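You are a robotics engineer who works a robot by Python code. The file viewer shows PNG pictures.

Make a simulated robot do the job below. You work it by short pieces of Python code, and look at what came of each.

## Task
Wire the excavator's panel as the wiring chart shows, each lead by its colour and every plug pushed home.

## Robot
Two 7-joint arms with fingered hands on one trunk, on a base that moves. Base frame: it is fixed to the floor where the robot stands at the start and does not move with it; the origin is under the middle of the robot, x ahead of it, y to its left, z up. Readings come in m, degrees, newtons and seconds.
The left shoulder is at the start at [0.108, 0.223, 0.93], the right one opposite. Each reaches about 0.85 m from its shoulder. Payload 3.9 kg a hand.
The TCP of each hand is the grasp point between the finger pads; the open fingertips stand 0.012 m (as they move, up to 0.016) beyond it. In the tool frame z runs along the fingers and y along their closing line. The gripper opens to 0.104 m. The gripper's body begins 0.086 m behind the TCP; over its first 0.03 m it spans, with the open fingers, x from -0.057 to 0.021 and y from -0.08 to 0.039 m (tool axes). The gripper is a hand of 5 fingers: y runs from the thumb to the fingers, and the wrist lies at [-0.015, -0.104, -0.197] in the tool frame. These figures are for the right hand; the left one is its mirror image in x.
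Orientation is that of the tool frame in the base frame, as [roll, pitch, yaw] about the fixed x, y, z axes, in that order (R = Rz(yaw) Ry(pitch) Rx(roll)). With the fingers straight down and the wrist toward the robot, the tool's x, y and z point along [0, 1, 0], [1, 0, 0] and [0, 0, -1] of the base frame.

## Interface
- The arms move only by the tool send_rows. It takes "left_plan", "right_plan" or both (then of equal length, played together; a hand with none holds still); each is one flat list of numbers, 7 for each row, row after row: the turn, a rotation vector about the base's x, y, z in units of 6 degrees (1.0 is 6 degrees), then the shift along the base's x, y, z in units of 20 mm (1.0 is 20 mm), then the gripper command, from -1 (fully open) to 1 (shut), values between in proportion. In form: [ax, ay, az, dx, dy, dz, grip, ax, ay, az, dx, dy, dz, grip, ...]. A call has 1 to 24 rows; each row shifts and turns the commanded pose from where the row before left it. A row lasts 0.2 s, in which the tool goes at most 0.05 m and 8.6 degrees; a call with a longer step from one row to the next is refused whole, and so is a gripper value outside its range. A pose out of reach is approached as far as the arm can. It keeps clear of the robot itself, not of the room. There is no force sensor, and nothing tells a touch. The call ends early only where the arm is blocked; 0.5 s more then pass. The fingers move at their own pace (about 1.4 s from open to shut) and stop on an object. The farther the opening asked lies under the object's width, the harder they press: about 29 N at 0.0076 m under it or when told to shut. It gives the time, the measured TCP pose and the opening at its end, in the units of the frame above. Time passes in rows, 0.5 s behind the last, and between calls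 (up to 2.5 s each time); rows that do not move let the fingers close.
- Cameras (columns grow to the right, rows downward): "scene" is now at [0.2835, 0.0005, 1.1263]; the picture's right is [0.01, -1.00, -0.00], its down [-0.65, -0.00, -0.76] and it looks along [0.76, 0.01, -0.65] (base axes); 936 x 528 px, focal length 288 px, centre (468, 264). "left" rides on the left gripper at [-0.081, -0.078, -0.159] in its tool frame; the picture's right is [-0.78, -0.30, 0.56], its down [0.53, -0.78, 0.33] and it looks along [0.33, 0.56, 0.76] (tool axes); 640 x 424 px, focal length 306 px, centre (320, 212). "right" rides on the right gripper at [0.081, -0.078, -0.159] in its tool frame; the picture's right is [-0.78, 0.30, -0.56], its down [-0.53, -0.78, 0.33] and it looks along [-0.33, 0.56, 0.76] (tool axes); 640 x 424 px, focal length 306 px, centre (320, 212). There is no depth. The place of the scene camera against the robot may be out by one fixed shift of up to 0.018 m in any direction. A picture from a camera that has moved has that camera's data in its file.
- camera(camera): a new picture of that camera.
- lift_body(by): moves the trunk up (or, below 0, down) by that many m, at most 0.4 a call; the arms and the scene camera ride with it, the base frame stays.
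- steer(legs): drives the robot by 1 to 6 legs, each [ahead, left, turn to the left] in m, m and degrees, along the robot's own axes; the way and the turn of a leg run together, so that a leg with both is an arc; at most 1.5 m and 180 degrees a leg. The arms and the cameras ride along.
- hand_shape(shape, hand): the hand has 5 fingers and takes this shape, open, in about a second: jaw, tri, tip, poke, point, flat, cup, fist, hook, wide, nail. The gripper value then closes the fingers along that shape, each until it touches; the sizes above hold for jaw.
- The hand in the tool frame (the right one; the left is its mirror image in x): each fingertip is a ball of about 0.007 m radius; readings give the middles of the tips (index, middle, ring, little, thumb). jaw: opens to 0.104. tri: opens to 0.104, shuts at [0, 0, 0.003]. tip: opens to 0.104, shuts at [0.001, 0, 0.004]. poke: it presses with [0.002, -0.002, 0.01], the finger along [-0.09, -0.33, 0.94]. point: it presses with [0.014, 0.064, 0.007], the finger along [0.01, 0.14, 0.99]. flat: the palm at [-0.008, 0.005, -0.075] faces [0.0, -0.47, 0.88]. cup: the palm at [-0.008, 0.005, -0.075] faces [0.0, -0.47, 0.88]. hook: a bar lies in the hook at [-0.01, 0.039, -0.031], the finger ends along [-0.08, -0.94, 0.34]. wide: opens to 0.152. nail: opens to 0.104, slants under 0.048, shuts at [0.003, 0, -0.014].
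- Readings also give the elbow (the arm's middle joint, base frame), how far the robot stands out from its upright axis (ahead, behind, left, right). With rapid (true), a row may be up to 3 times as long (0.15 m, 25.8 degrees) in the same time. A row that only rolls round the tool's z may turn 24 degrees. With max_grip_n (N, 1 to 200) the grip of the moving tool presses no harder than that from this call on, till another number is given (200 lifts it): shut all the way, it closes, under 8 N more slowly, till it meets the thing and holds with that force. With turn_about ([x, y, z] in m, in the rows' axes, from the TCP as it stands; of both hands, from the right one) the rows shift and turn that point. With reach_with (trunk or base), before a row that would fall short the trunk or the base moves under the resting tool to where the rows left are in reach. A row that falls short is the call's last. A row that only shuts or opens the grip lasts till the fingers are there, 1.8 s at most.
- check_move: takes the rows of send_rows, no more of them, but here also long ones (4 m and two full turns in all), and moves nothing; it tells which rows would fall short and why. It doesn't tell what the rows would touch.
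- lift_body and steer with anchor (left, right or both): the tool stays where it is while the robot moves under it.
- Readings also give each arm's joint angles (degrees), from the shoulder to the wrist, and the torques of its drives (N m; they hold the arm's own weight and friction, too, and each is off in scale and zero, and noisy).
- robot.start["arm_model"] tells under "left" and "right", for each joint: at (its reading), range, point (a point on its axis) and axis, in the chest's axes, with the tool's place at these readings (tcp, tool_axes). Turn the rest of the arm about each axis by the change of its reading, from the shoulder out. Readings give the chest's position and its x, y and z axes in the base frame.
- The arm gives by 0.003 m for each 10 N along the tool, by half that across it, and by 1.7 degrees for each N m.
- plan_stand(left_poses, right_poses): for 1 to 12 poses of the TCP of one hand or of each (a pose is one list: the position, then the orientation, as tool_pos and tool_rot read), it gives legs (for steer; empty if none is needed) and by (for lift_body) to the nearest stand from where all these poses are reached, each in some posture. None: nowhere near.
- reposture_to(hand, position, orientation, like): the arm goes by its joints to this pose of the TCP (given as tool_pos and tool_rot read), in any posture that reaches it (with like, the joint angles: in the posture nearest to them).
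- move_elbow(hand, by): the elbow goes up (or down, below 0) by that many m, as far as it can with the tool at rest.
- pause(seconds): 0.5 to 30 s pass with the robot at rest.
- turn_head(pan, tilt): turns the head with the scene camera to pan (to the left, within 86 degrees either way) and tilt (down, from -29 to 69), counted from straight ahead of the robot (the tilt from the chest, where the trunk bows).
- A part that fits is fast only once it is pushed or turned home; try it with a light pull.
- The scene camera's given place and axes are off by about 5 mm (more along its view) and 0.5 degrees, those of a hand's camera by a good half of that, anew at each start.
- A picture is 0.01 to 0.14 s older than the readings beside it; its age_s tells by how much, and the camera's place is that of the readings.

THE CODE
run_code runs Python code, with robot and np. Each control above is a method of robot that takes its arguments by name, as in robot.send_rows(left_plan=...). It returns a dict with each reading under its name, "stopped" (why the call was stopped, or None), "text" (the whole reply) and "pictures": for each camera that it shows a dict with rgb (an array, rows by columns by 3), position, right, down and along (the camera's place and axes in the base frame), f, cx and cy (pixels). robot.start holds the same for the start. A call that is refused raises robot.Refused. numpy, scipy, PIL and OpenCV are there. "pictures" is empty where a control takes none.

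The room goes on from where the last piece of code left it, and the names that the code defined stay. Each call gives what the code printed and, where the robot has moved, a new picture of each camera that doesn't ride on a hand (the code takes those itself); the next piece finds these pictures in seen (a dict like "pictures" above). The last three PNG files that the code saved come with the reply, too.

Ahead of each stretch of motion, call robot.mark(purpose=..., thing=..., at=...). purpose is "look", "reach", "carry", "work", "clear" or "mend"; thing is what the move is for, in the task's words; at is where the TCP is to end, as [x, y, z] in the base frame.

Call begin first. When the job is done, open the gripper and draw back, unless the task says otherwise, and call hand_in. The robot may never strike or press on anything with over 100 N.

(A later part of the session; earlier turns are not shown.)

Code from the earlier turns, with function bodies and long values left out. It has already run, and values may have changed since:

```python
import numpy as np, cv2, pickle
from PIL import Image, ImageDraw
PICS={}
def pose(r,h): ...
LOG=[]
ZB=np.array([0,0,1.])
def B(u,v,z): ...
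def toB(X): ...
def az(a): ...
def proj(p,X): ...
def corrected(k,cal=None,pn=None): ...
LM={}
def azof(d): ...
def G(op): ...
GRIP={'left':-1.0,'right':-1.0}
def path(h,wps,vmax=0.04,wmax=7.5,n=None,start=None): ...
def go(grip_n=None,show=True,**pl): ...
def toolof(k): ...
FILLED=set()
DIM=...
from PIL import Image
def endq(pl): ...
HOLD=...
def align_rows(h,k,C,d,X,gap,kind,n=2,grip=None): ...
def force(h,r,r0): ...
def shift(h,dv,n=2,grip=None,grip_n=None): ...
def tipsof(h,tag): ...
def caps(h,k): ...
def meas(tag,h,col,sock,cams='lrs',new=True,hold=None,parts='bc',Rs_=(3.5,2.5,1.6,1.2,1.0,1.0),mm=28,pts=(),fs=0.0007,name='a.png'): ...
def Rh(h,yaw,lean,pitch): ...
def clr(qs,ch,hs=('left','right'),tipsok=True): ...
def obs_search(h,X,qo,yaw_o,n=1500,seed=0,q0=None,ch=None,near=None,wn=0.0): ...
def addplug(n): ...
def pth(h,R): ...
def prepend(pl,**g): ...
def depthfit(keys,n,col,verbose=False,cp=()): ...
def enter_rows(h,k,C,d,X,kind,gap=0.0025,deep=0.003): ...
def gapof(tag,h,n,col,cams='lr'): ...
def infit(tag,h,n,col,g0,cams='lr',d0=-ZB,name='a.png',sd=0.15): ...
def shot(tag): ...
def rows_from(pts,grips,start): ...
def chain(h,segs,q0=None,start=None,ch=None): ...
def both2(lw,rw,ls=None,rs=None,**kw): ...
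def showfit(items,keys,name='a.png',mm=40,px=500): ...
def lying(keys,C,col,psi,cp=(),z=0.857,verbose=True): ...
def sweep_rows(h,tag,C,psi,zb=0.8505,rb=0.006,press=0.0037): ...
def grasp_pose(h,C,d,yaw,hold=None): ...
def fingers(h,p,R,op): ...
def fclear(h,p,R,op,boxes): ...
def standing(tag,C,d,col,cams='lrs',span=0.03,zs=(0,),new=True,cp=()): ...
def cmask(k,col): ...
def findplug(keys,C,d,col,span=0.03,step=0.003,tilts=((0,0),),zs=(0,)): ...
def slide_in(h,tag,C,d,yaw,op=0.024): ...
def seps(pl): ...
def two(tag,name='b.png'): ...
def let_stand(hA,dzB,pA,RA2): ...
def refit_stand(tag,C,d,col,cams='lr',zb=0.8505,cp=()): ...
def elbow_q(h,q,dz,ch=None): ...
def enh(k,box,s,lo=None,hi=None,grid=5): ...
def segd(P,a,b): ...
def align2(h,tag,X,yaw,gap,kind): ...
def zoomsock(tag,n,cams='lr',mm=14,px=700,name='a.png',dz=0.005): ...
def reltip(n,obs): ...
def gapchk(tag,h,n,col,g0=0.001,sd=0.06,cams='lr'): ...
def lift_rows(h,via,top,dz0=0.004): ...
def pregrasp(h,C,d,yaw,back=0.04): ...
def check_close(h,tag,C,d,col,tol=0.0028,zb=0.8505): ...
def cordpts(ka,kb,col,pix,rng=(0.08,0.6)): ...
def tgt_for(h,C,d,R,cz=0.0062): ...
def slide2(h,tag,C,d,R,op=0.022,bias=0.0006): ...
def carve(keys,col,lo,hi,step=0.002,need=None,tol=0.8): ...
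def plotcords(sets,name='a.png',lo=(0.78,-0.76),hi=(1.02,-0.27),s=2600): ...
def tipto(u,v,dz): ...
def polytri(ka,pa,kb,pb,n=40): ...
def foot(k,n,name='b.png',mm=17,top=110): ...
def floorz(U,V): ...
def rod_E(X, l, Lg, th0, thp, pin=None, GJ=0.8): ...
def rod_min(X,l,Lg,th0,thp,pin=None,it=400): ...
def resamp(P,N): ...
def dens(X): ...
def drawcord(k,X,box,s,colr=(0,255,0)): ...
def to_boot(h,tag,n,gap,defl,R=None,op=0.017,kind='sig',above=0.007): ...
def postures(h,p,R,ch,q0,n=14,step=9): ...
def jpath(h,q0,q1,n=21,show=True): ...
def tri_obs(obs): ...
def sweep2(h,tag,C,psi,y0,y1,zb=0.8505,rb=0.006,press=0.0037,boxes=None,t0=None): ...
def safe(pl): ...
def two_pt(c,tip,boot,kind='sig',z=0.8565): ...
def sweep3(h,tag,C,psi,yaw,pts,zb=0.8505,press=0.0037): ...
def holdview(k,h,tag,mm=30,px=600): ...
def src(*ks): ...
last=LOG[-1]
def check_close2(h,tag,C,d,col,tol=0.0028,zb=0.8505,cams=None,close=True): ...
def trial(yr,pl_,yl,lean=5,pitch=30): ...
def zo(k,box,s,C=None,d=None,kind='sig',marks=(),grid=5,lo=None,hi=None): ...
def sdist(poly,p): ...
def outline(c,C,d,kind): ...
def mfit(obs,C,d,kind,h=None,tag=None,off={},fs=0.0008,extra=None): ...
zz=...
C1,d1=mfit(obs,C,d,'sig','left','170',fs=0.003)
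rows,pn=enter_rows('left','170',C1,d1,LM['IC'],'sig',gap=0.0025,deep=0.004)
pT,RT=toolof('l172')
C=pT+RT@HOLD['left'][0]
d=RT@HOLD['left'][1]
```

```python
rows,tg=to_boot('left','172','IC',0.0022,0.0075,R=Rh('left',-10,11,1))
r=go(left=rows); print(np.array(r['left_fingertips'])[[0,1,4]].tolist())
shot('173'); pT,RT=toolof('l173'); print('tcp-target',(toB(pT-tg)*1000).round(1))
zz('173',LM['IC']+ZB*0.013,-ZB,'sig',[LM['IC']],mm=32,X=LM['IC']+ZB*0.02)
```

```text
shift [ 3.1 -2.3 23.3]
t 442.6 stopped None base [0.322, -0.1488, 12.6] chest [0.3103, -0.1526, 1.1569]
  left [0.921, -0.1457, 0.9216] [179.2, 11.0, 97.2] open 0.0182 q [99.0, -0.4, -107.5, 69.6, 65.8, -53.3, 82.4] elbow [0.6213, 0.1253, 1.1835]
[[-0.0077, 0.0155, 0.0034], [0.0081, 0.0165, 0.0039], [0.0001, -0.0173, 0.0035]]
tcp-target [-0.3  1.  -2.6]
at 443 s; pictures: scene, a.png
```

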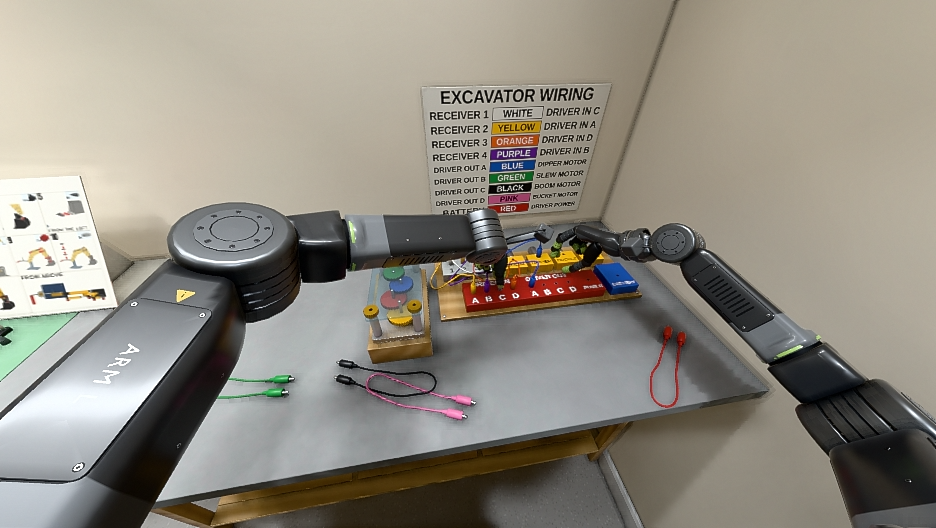

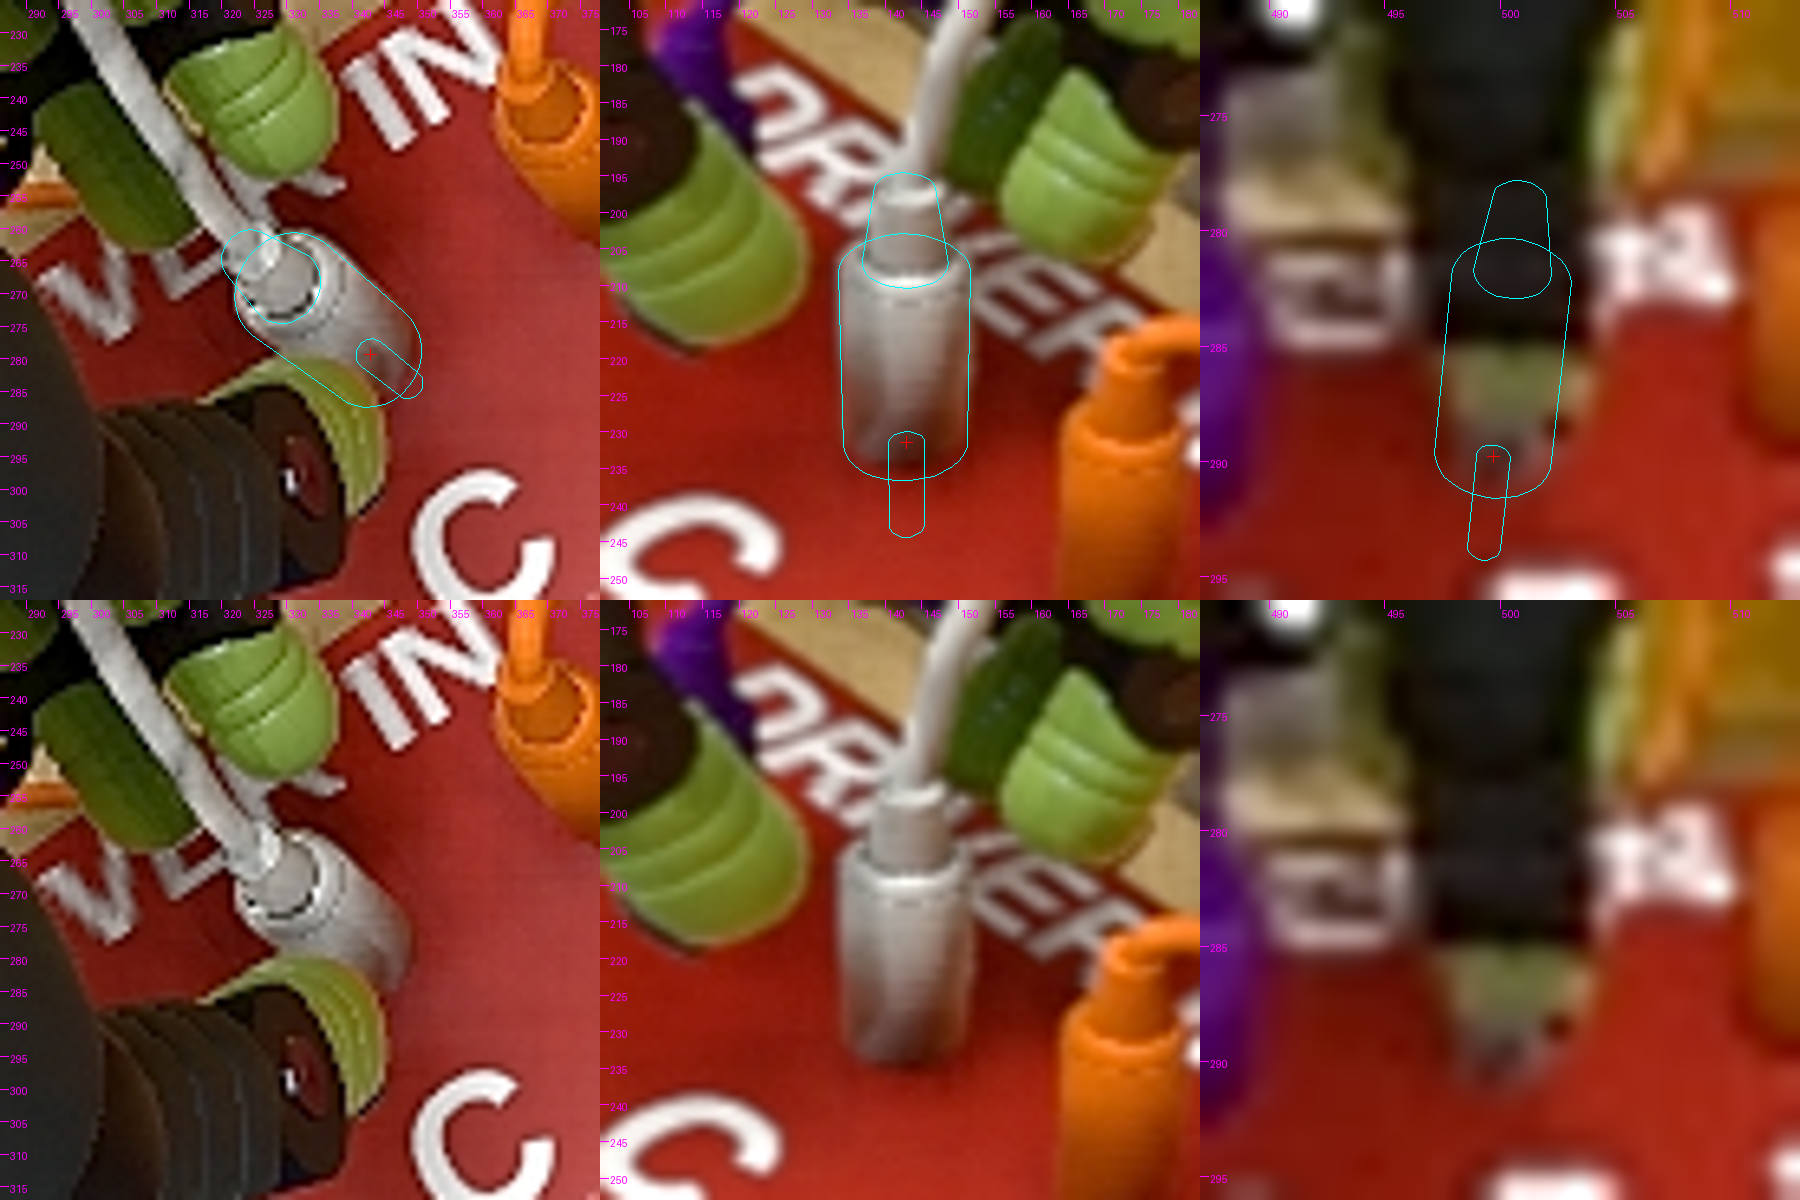

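```python
rows=np.array([np.r_[0,0,0,B(0.0003,-0.0008,0.0032)/0.02,G(0.017)],[0,0,0,0,0,0,1.0]])
r=go(grip_n=8,left=rows); print(np.array(r['left_fingertips'])[[0,1,4]].tolist()); rF=last
r=shift('left',B(-.001,0,-.0175),6)
shot('174'); zz('174',LM['IC']+ZB*0.013,-ZB,'sig',[LM['IC']],mm=30,X=LM['IC']+ZB*0.02); print(toB(pose(last,'left')[0]))
```

```text
t 444.1 stopped None base [0.322, -0.1488, 12.6] chest [0.3102, -0.1527, 1.1569]
  left [0.9214, -0.145, 0.9246] [179.2, 11.0, 97.2] open 0.0 q [99.2, -0.5, -107.2, 69.4, 66.0, -53.5, 82.2] elbow [0.6197, 0.1216, 1.1859]
[[-0.0092, 0.0023, 0.004], [0.0086, 0.0062, 0.0038], [0.0, -0.0093, 0.003]]
t 445.6 stopped None base [0.322, -0.1488, 12.6] chest [0.3067, -0.1533, 1.1575]
 moved mm [-1.2 -0.1 -3.3] asked [ -1.   -0.  -17.5] F (array([-4.7,  2.6, 19.8]), array([-10.11,  -0.08,  -6.19,   0.55,   0.83,  -0.88,  -0.12])) open 0.0 [[-0.007, 0.0017, 0.0025], [0.0099, -0.0007, 0.0009], [-0.0016, -0.0047, 0.0027]]
[ 0.8347 -0.414   0.9213]
at 446 s; pictures: scene, a.png
```

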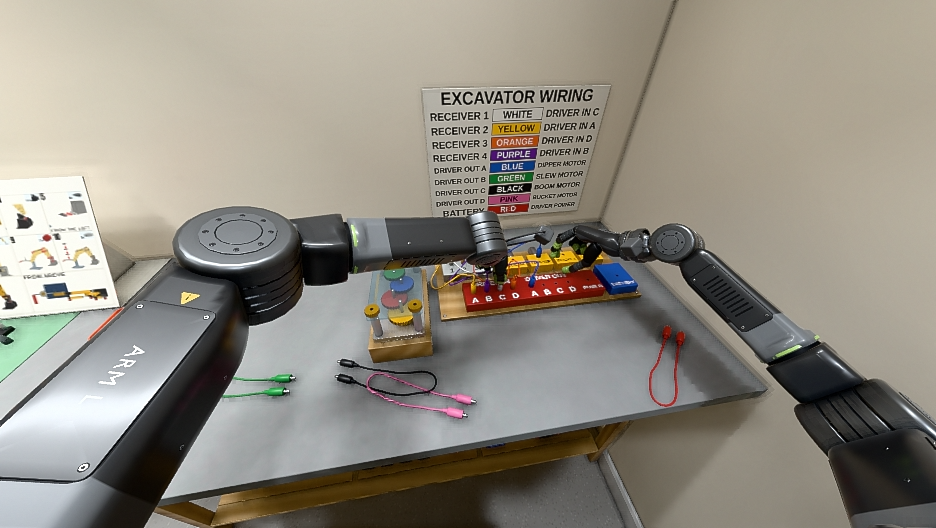

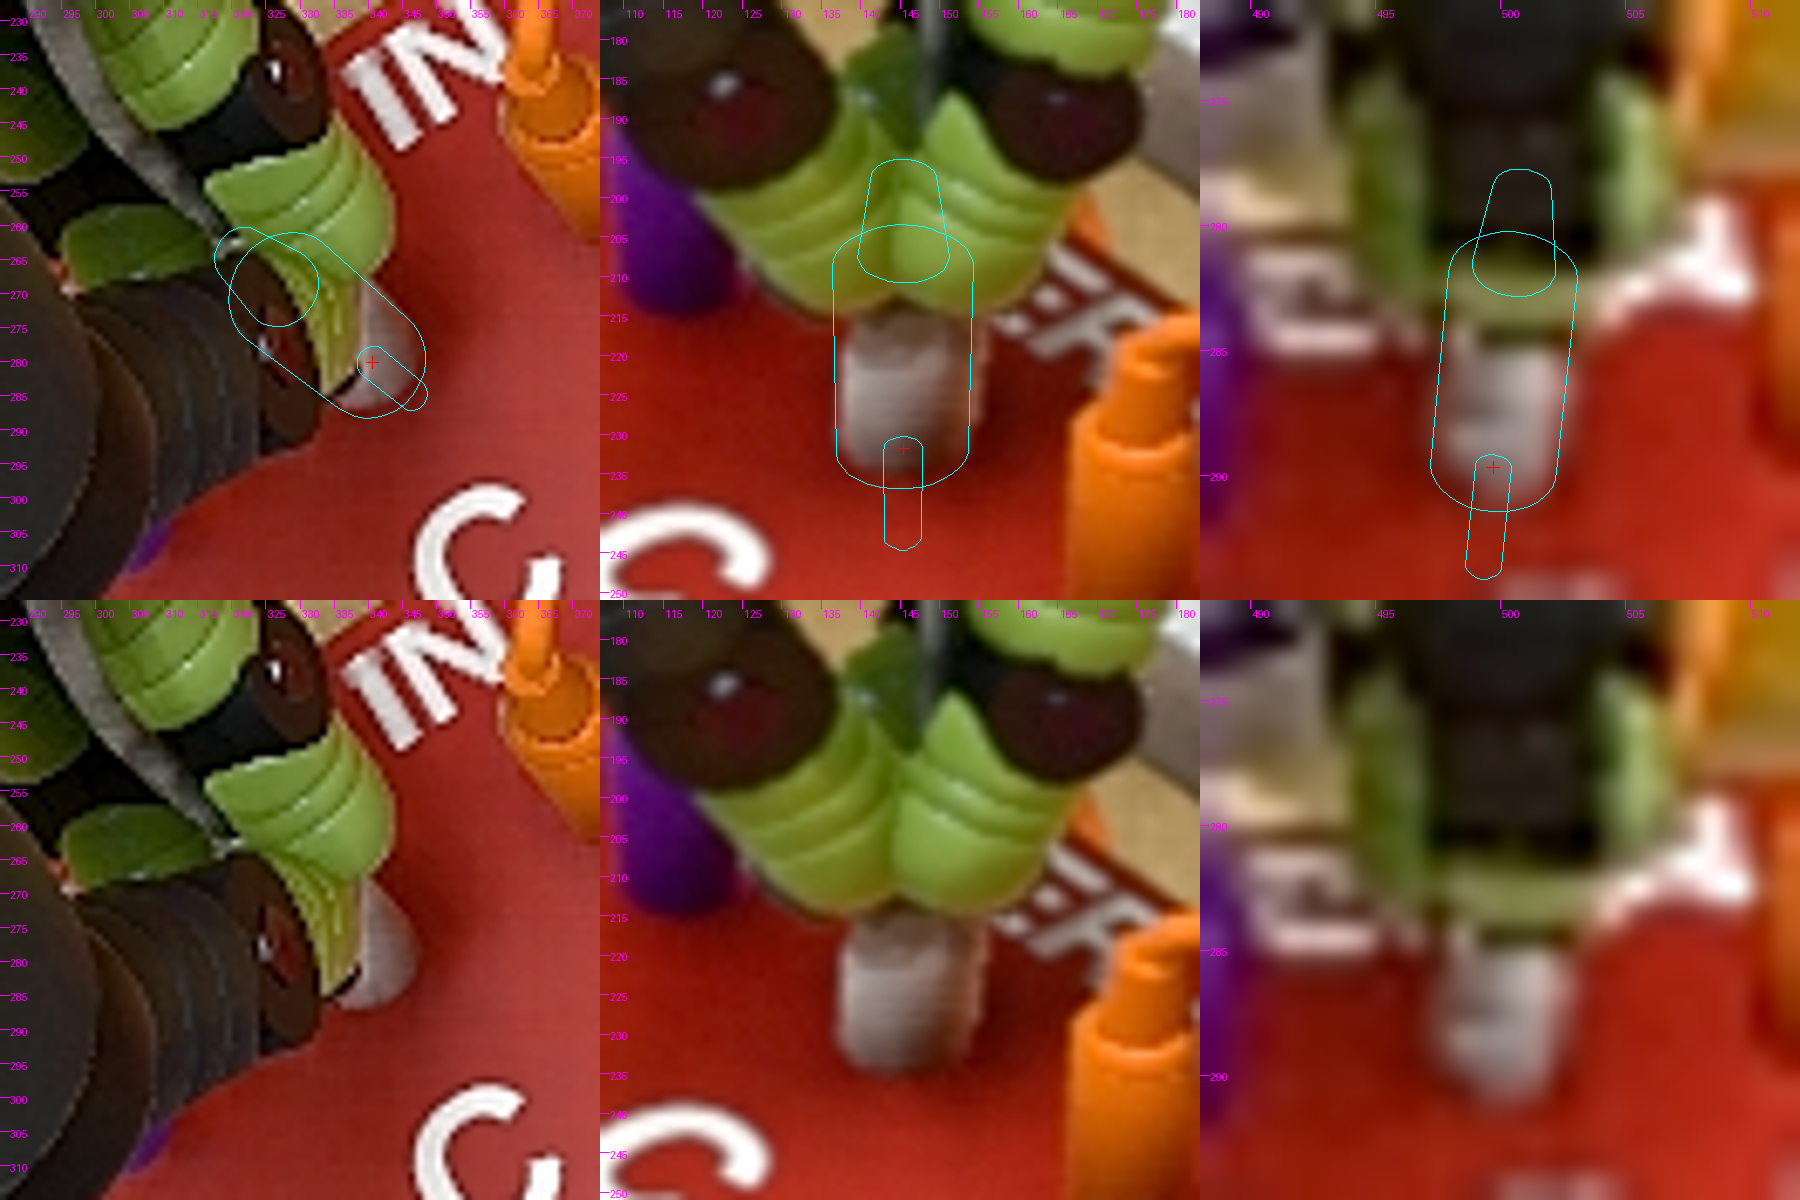

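```python
def feet(k,socks,mm=13,px=450,top=140,name='a.png'):
    c=corrected(k); o=Image.new('RGB',(px*len(socks),2*px)); th=np.arange(49)*np.pi/24
    for i,n in enumerate(socks):
        X=LM[n]; u,v=proj(c,X+ZB*0.003); half=max(7,int(mm*1e-3*c['f']/((X-c['position'])@c['along']))); box=(int(u)-half,int(v)-half,int(u)+half,int(v)+half); s=px/(2*half)
        a=np.array(Image.fromarray(PICS[k]['rgb']).crop(box)).astype(float); a=(np.clip(a/top,0,1)**0.6*255).astype(np.uint8)
        im2=Image.fromarray(a).resize((px,px),Image.BICUBIC); im=im2.copy(); dr=ImageDraw.Draw(im); rb=0.006 if n[0] in 'RI' else 0.0066
        dr.line([tuple((p-box[:2])*s) for p in proj(c,X+rb*np.stack([np.cos(th),np.sin(th),0*th],1))],fill=(0,255,0)); dr.text((4,4),n,fill=(255,255,255))
        o.paste(im,(px*i,0)); o.paste(im2,(px*i,px))
    o.save(name)
feet('r174',['IB','IC','ID','OA']); feet('r173',['IB','IC','ID','OA'],name='b.png'); feet('l174',['IC','ID','OA'],name='c.png')
```

```text
at 446 s; pictures: a.png, b.png, c.png
```

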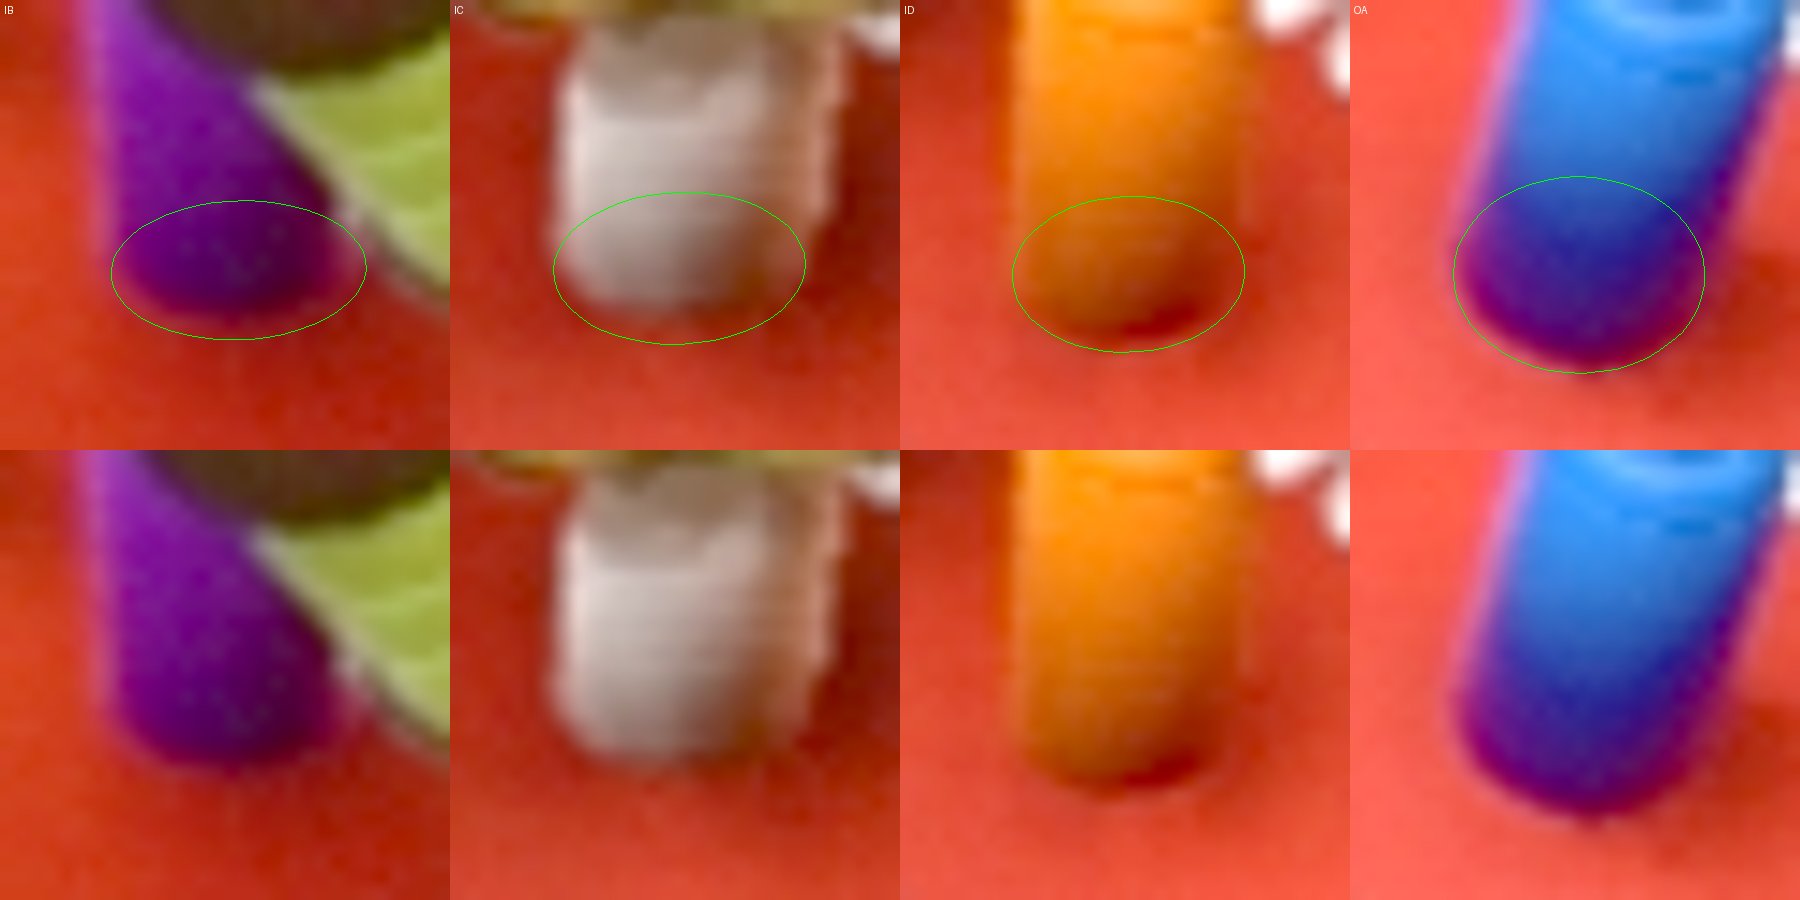

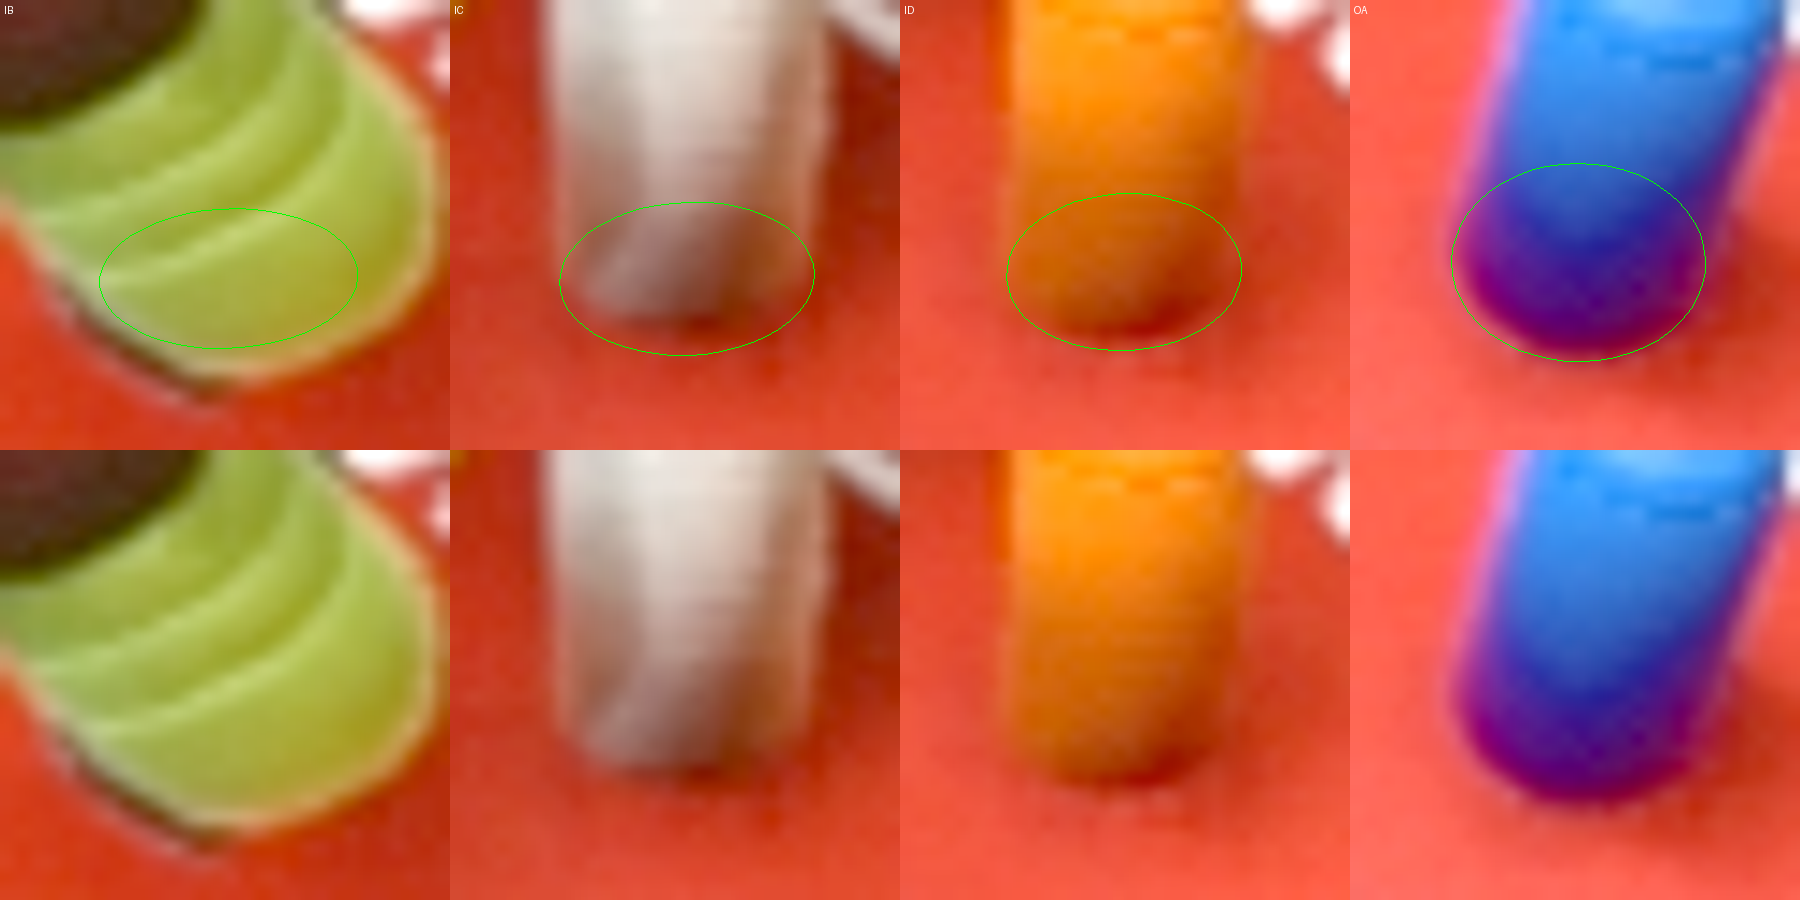

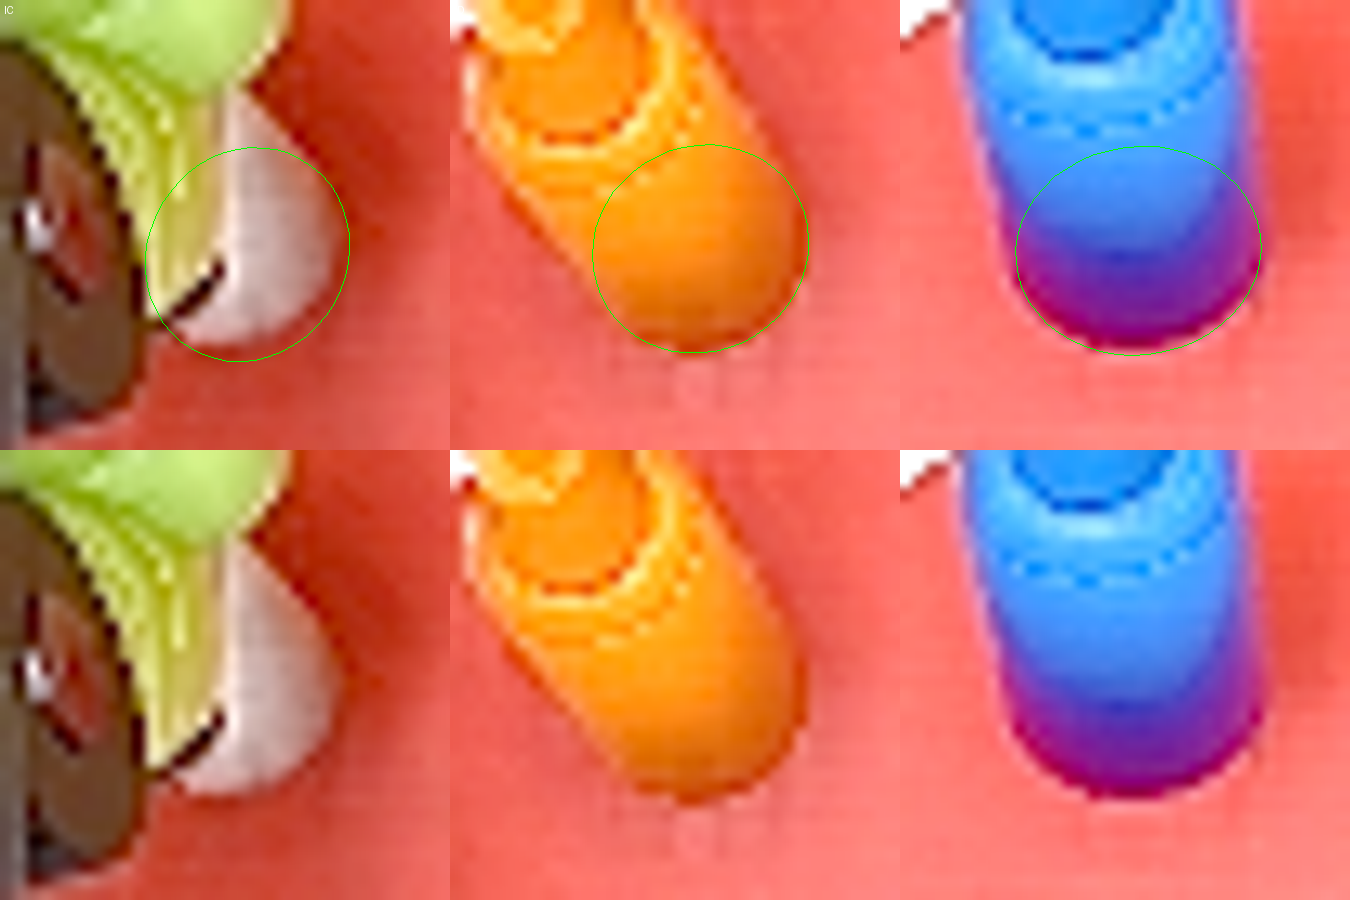

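```python
r=shift('left',az(140)*0.0015-ZB*0.006,3); print('total',force('left',r,rF)[0],toB(pose(last,'left')[0]))
shot('175'); feet('r175',['IB','IC','ID'],px=400); feet('l175',['IC','ID'],name='b.png',px=400)
```

```text
t 446.7 stopped None base [0.322, -0.1488, 12.6] chest [0.3064, -0.1537, 1.1574]
 moved mm [-2.8 -1.8 -7.5] asked [-1.1  1.  -6. ] F (array([-1.3, -1. , -1.7]), array([ 1.39,  0.93,  0.  , -0.8 , -0.58, -0.21,  0.04])) open 0.0 [[-0.0092, 0.0017, 0.0029], [0.0094, -0.0039, -0.0003], [-0.0018, -0.0054, 0.0017]]
total [-5.8  1.7 18.2] [ 0.8319 -0.4158  0.9138]
at 447 s; pictures: scene, a.png, b.png
```

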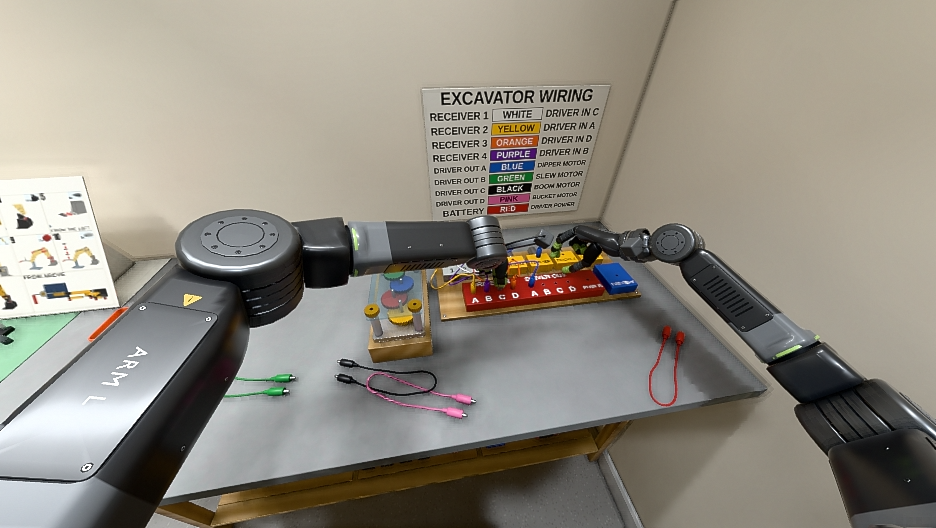

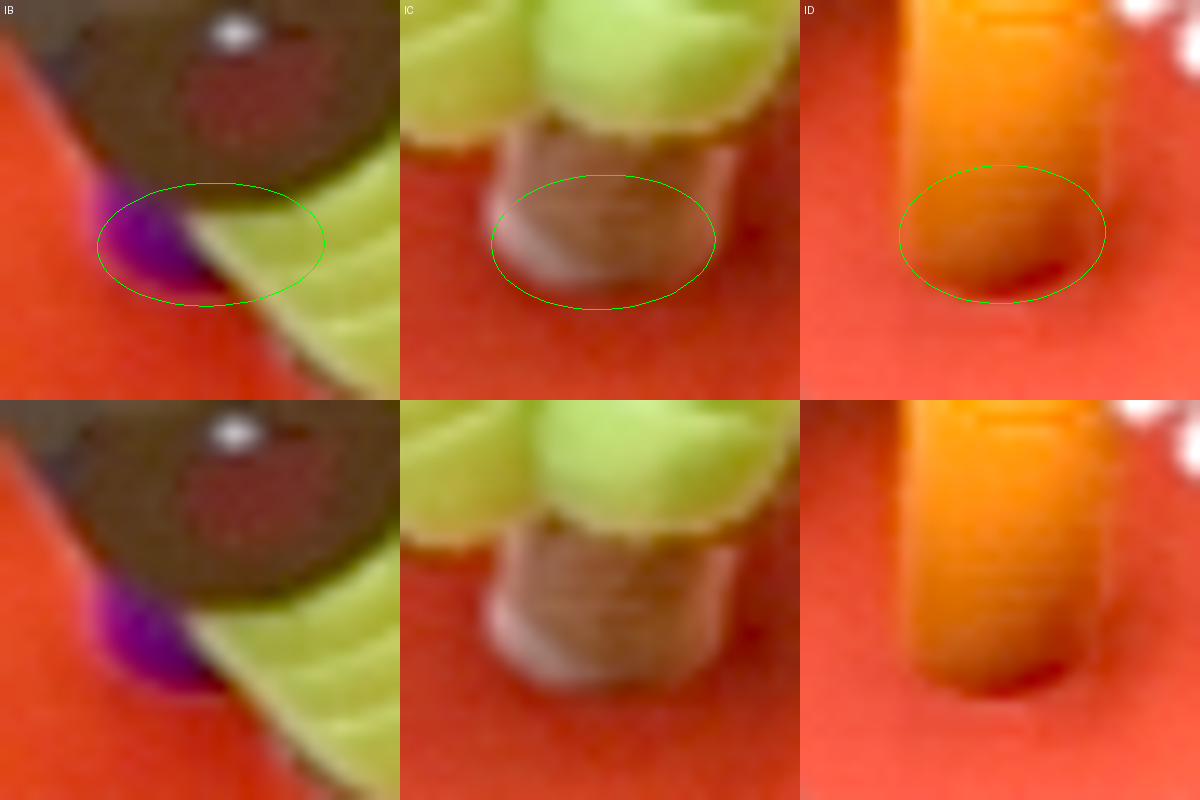

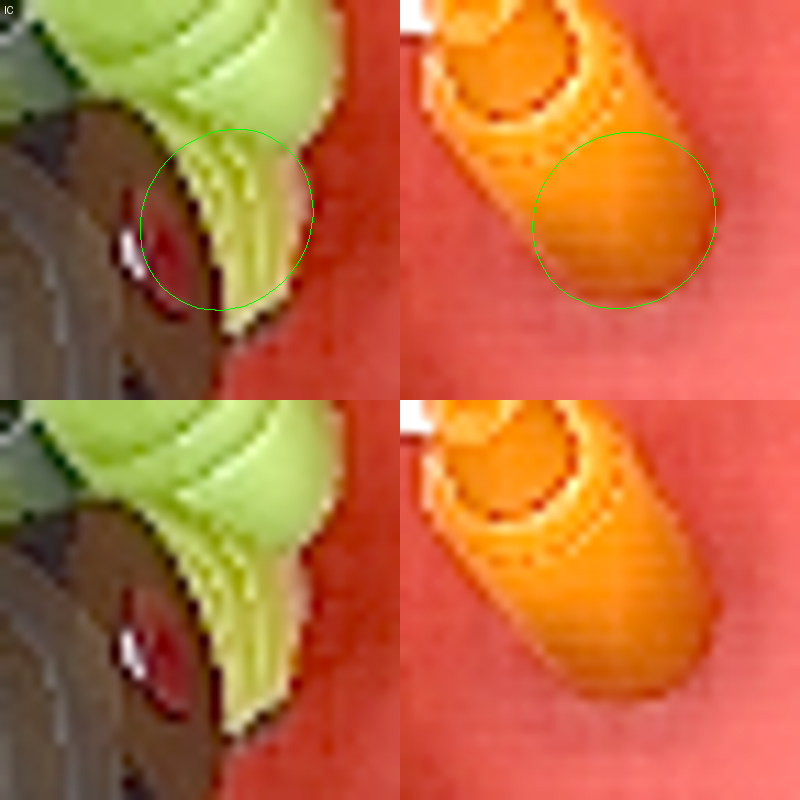

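```python
def tops(k,socks,mm=11,px=450,name='a.png',gaps={}):
    c=corrected(k); o=Image.new('RGB',(px*len(socks),2*px)); th=np.arange(49)*np.pi/24; circ=np.stack([np.cos(th),np.sin(th),0*th],1)
    for i,n in enumerate(socks):
        D=DIM['sig' if n[0] in 'RI' else 'pow']; X=LM[n]+ZB*(D['lb']+gaps.get(n,0)); u,v=proj(c,X+ZB*0.002); half=max(7,int(mm*1e-3*c['f']/((X-c['position'])@c['along']))); box=(int(u)-half,int(v)-half,int(u)+half,int(v)+half); s=px/(2*half)
        a=np.array(Image.fromarray(PICS[k]['rgb']).crop(box)).astype(float).mean(2); a=(np.clip((a-np.percentile(a,5))/(a.max()-np.percentile(a,5)),0,1)*255).astype(np.uint8)
        im2=Image.fromarray(a).resize((px,px),Image.BICUBIC).convert('RGB'); im=im2.copy(); dr=ImageDraw.Draw(im)
        for z,r_ in ((0,D['r1']),(D['lc'],D['r2'])): dr.line([tuple((p-box[:2])*s) for p in proj(c,X+ZB*z+r_*circ)],fill=(0,255,0))
        dr.text((4,4),n+' %.1f px/mm'%(np.linalg.norm(proj(c,X+ZB*0.001)-proj(c,X))*s),fill=(255,0,0)); o.paste(im,(px*i,0)); o.paste(im2,(px*i,px))
    o.save(name)
tops('r173',['IC','ID','OA','R3']); tops('l173',['IC','ID','OA'],name='b.png'); tops('r157',['IA','IB','ID','R3'],name='c.png')
```

```text
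at 447 s; pictures: a.png, b.png, c.png
```

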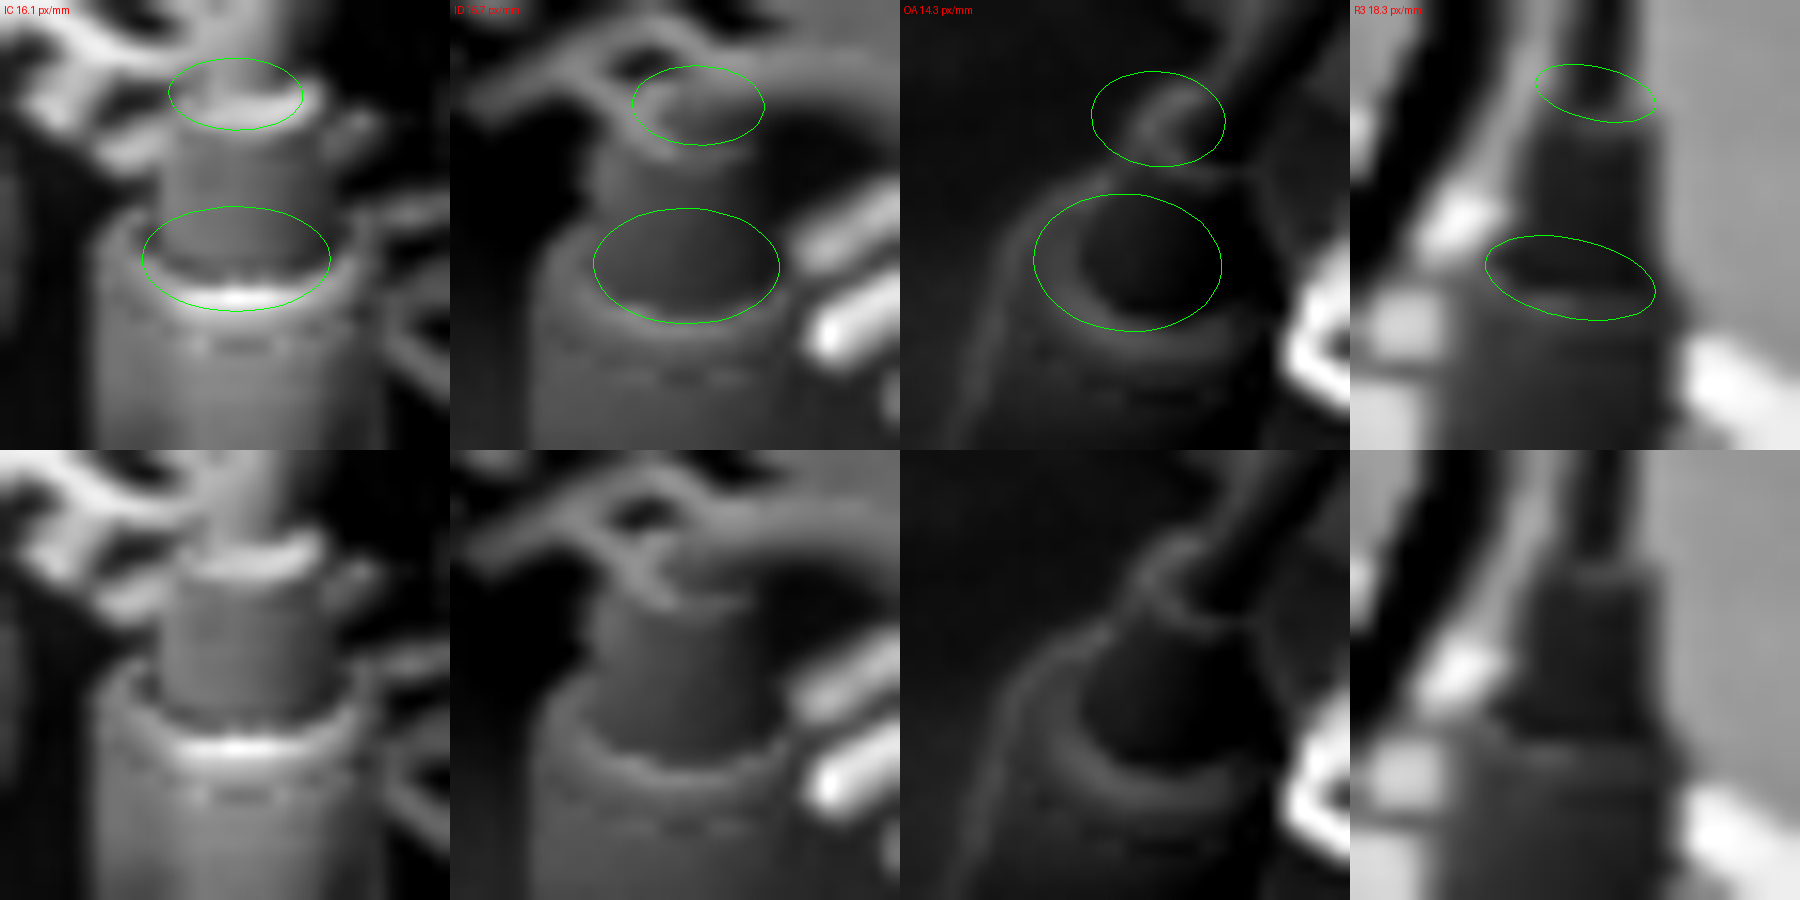

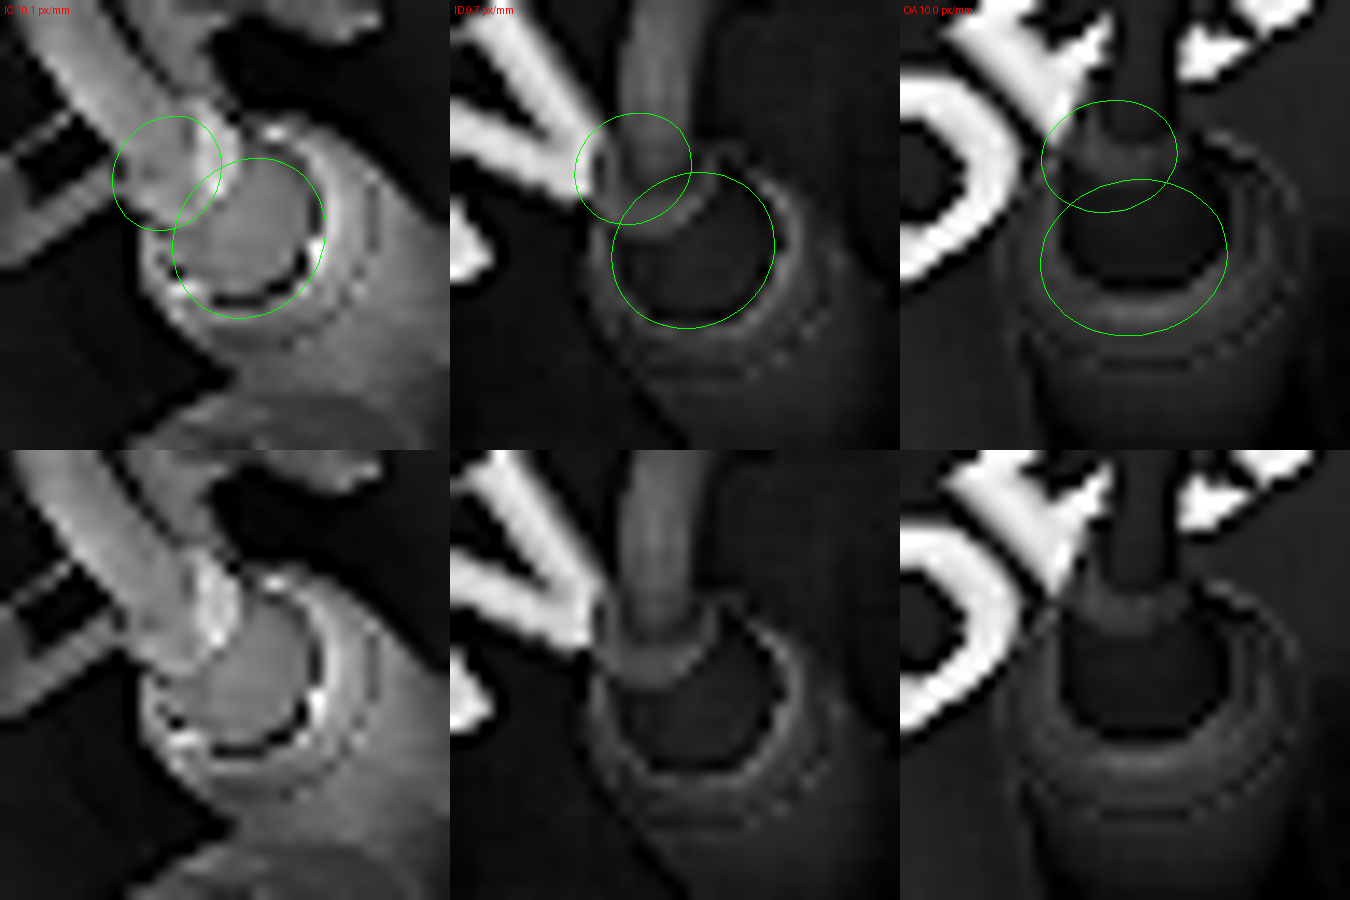

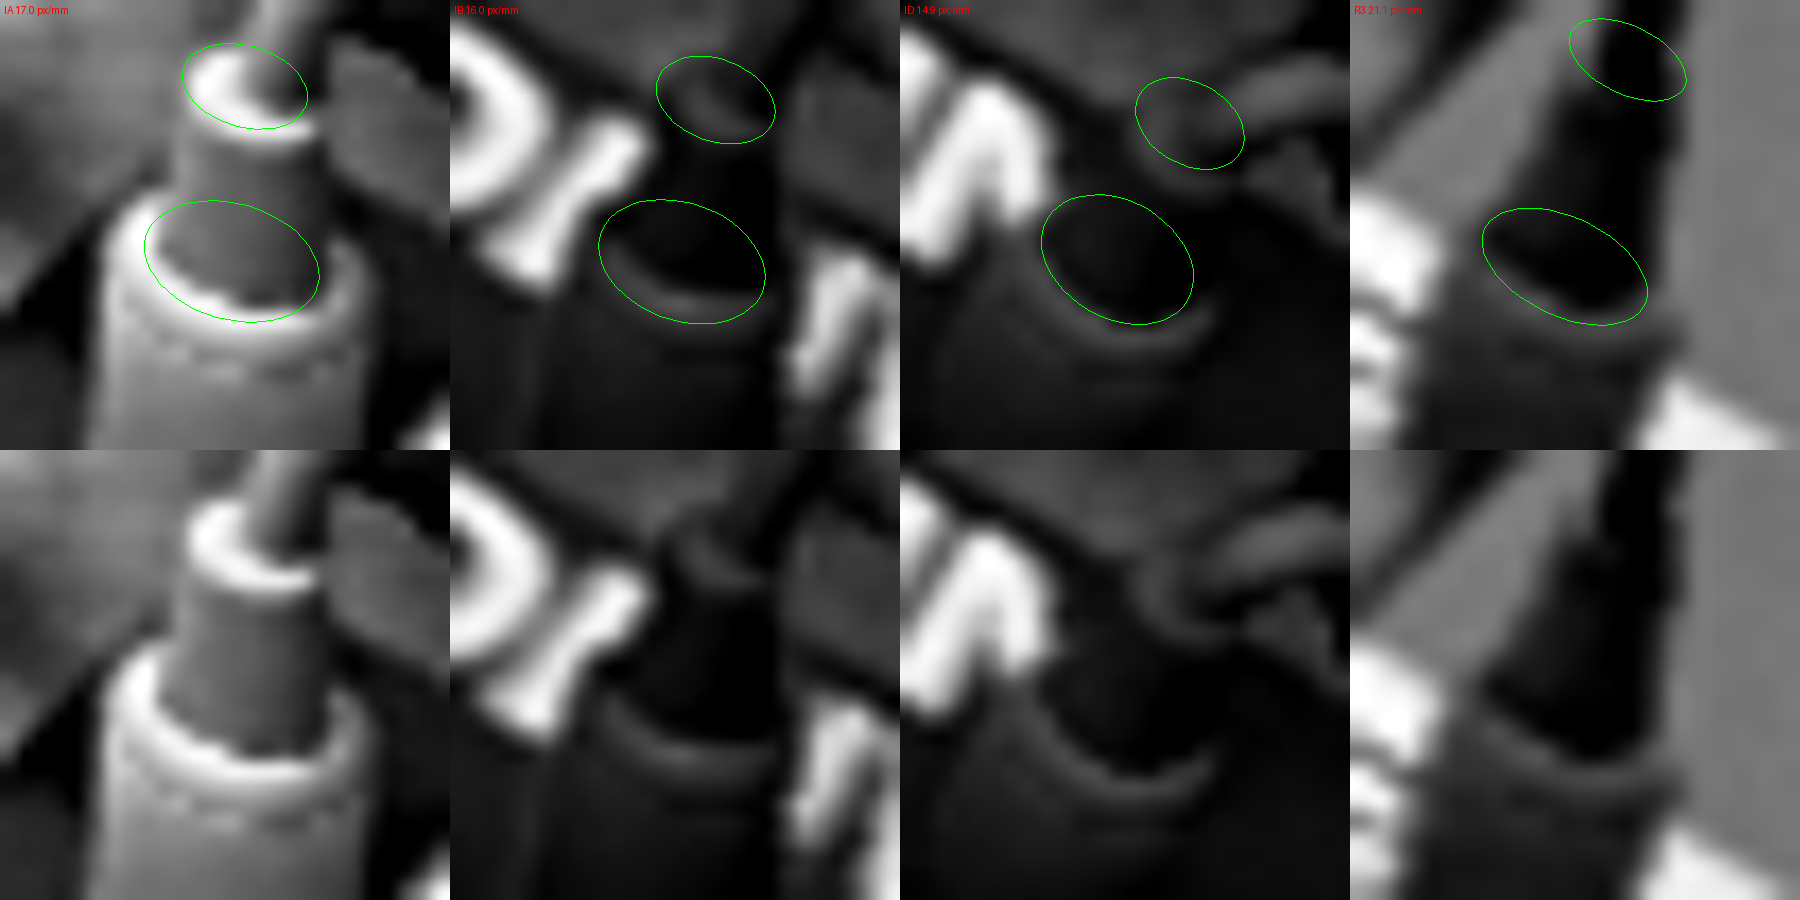

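```python
t,Rt=toolof('l175'); Rn=Rh('left',-10,11,3)
tg=tgt_for('left',LM['IC']+ZB*0.0135,-ZB,Rn,cz=0.0085); print(toB(tg),toB(t))
# commanded pose lies lower than the measured one by the arm's give: take it from the commands since the free reading rF
cmd=toB(pose(rF,'left')[0])+toB(B(-.001,0,-.0175)+az(140)*0.0015-ZB*0.006)+(toB(t)-toB(pose(last,'left')[0])); print('commanded',cmd)
d1_=B(*(toB(t)-cmd)); a=np.array([np.r_[0,0,0,d1_/0.02,G(0.017)]]); GRIP['left']=G(0.017)
b=path('left',[(tg,Rn)],vmax=0.006,wmax=4,start=(t,Rt)); rows=np.vstack([a,b]); print(rows.round(2))
robot.mark(purpose='work',thing='white lead: press IN C home and pull-test it',at=[float(x) for x in tg])
r=go(left=rows); shot('176'); print((toB(toolof('l176')[0]-tg)*1000).round(1))
tops('r176',['IC','ID','OA']); tops('l176',['IC','ID','OA'],name='b.png'); zz('176',LM['IC']+ZB*0.013,-ZB,'sig',[LM['IC']],mm=30,X=LM['IC']+ZB*0.02,name='c.png',cams='lr')
```

```text
in-hand dir [ 0.19 -0.05  0.98]
[ 0.8361 -0.4148  0.9085] [ 0.8324 -0.4164  0.9138]
commanded [ 0.8342 -0.4135  0.9011]
[[ 0.    0.    0.   -0.04 -0.16  0.63  0.67]
 [ 0.03 -0.07  0.01  0.04  0.04 -0.07  0.67]
 [ 0.06 -0.12  0.01  0.08  0.07 -0.13  0.67]
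 [ 0.03 -0.05  0.    0.03  0.03 -0.06  0.67]]
t 448.0 stopped None base [0.3222, -0.1488, 12.6] chest [0.3097, -0.1517, 1.155]
  left [0.9222, -0.1461, 0.9085] [177.6, 10.4, 97.1] open 0.0196 q [98.6, -1.0, -109.3, 70.2, 62.8, -52.4, 85.6] elbow [0.6227, 0.1228, 1.1825]
[-0.7 -0.9  1.3]
at 448 s; pictures: scene, a.png, b.png, c.png
```

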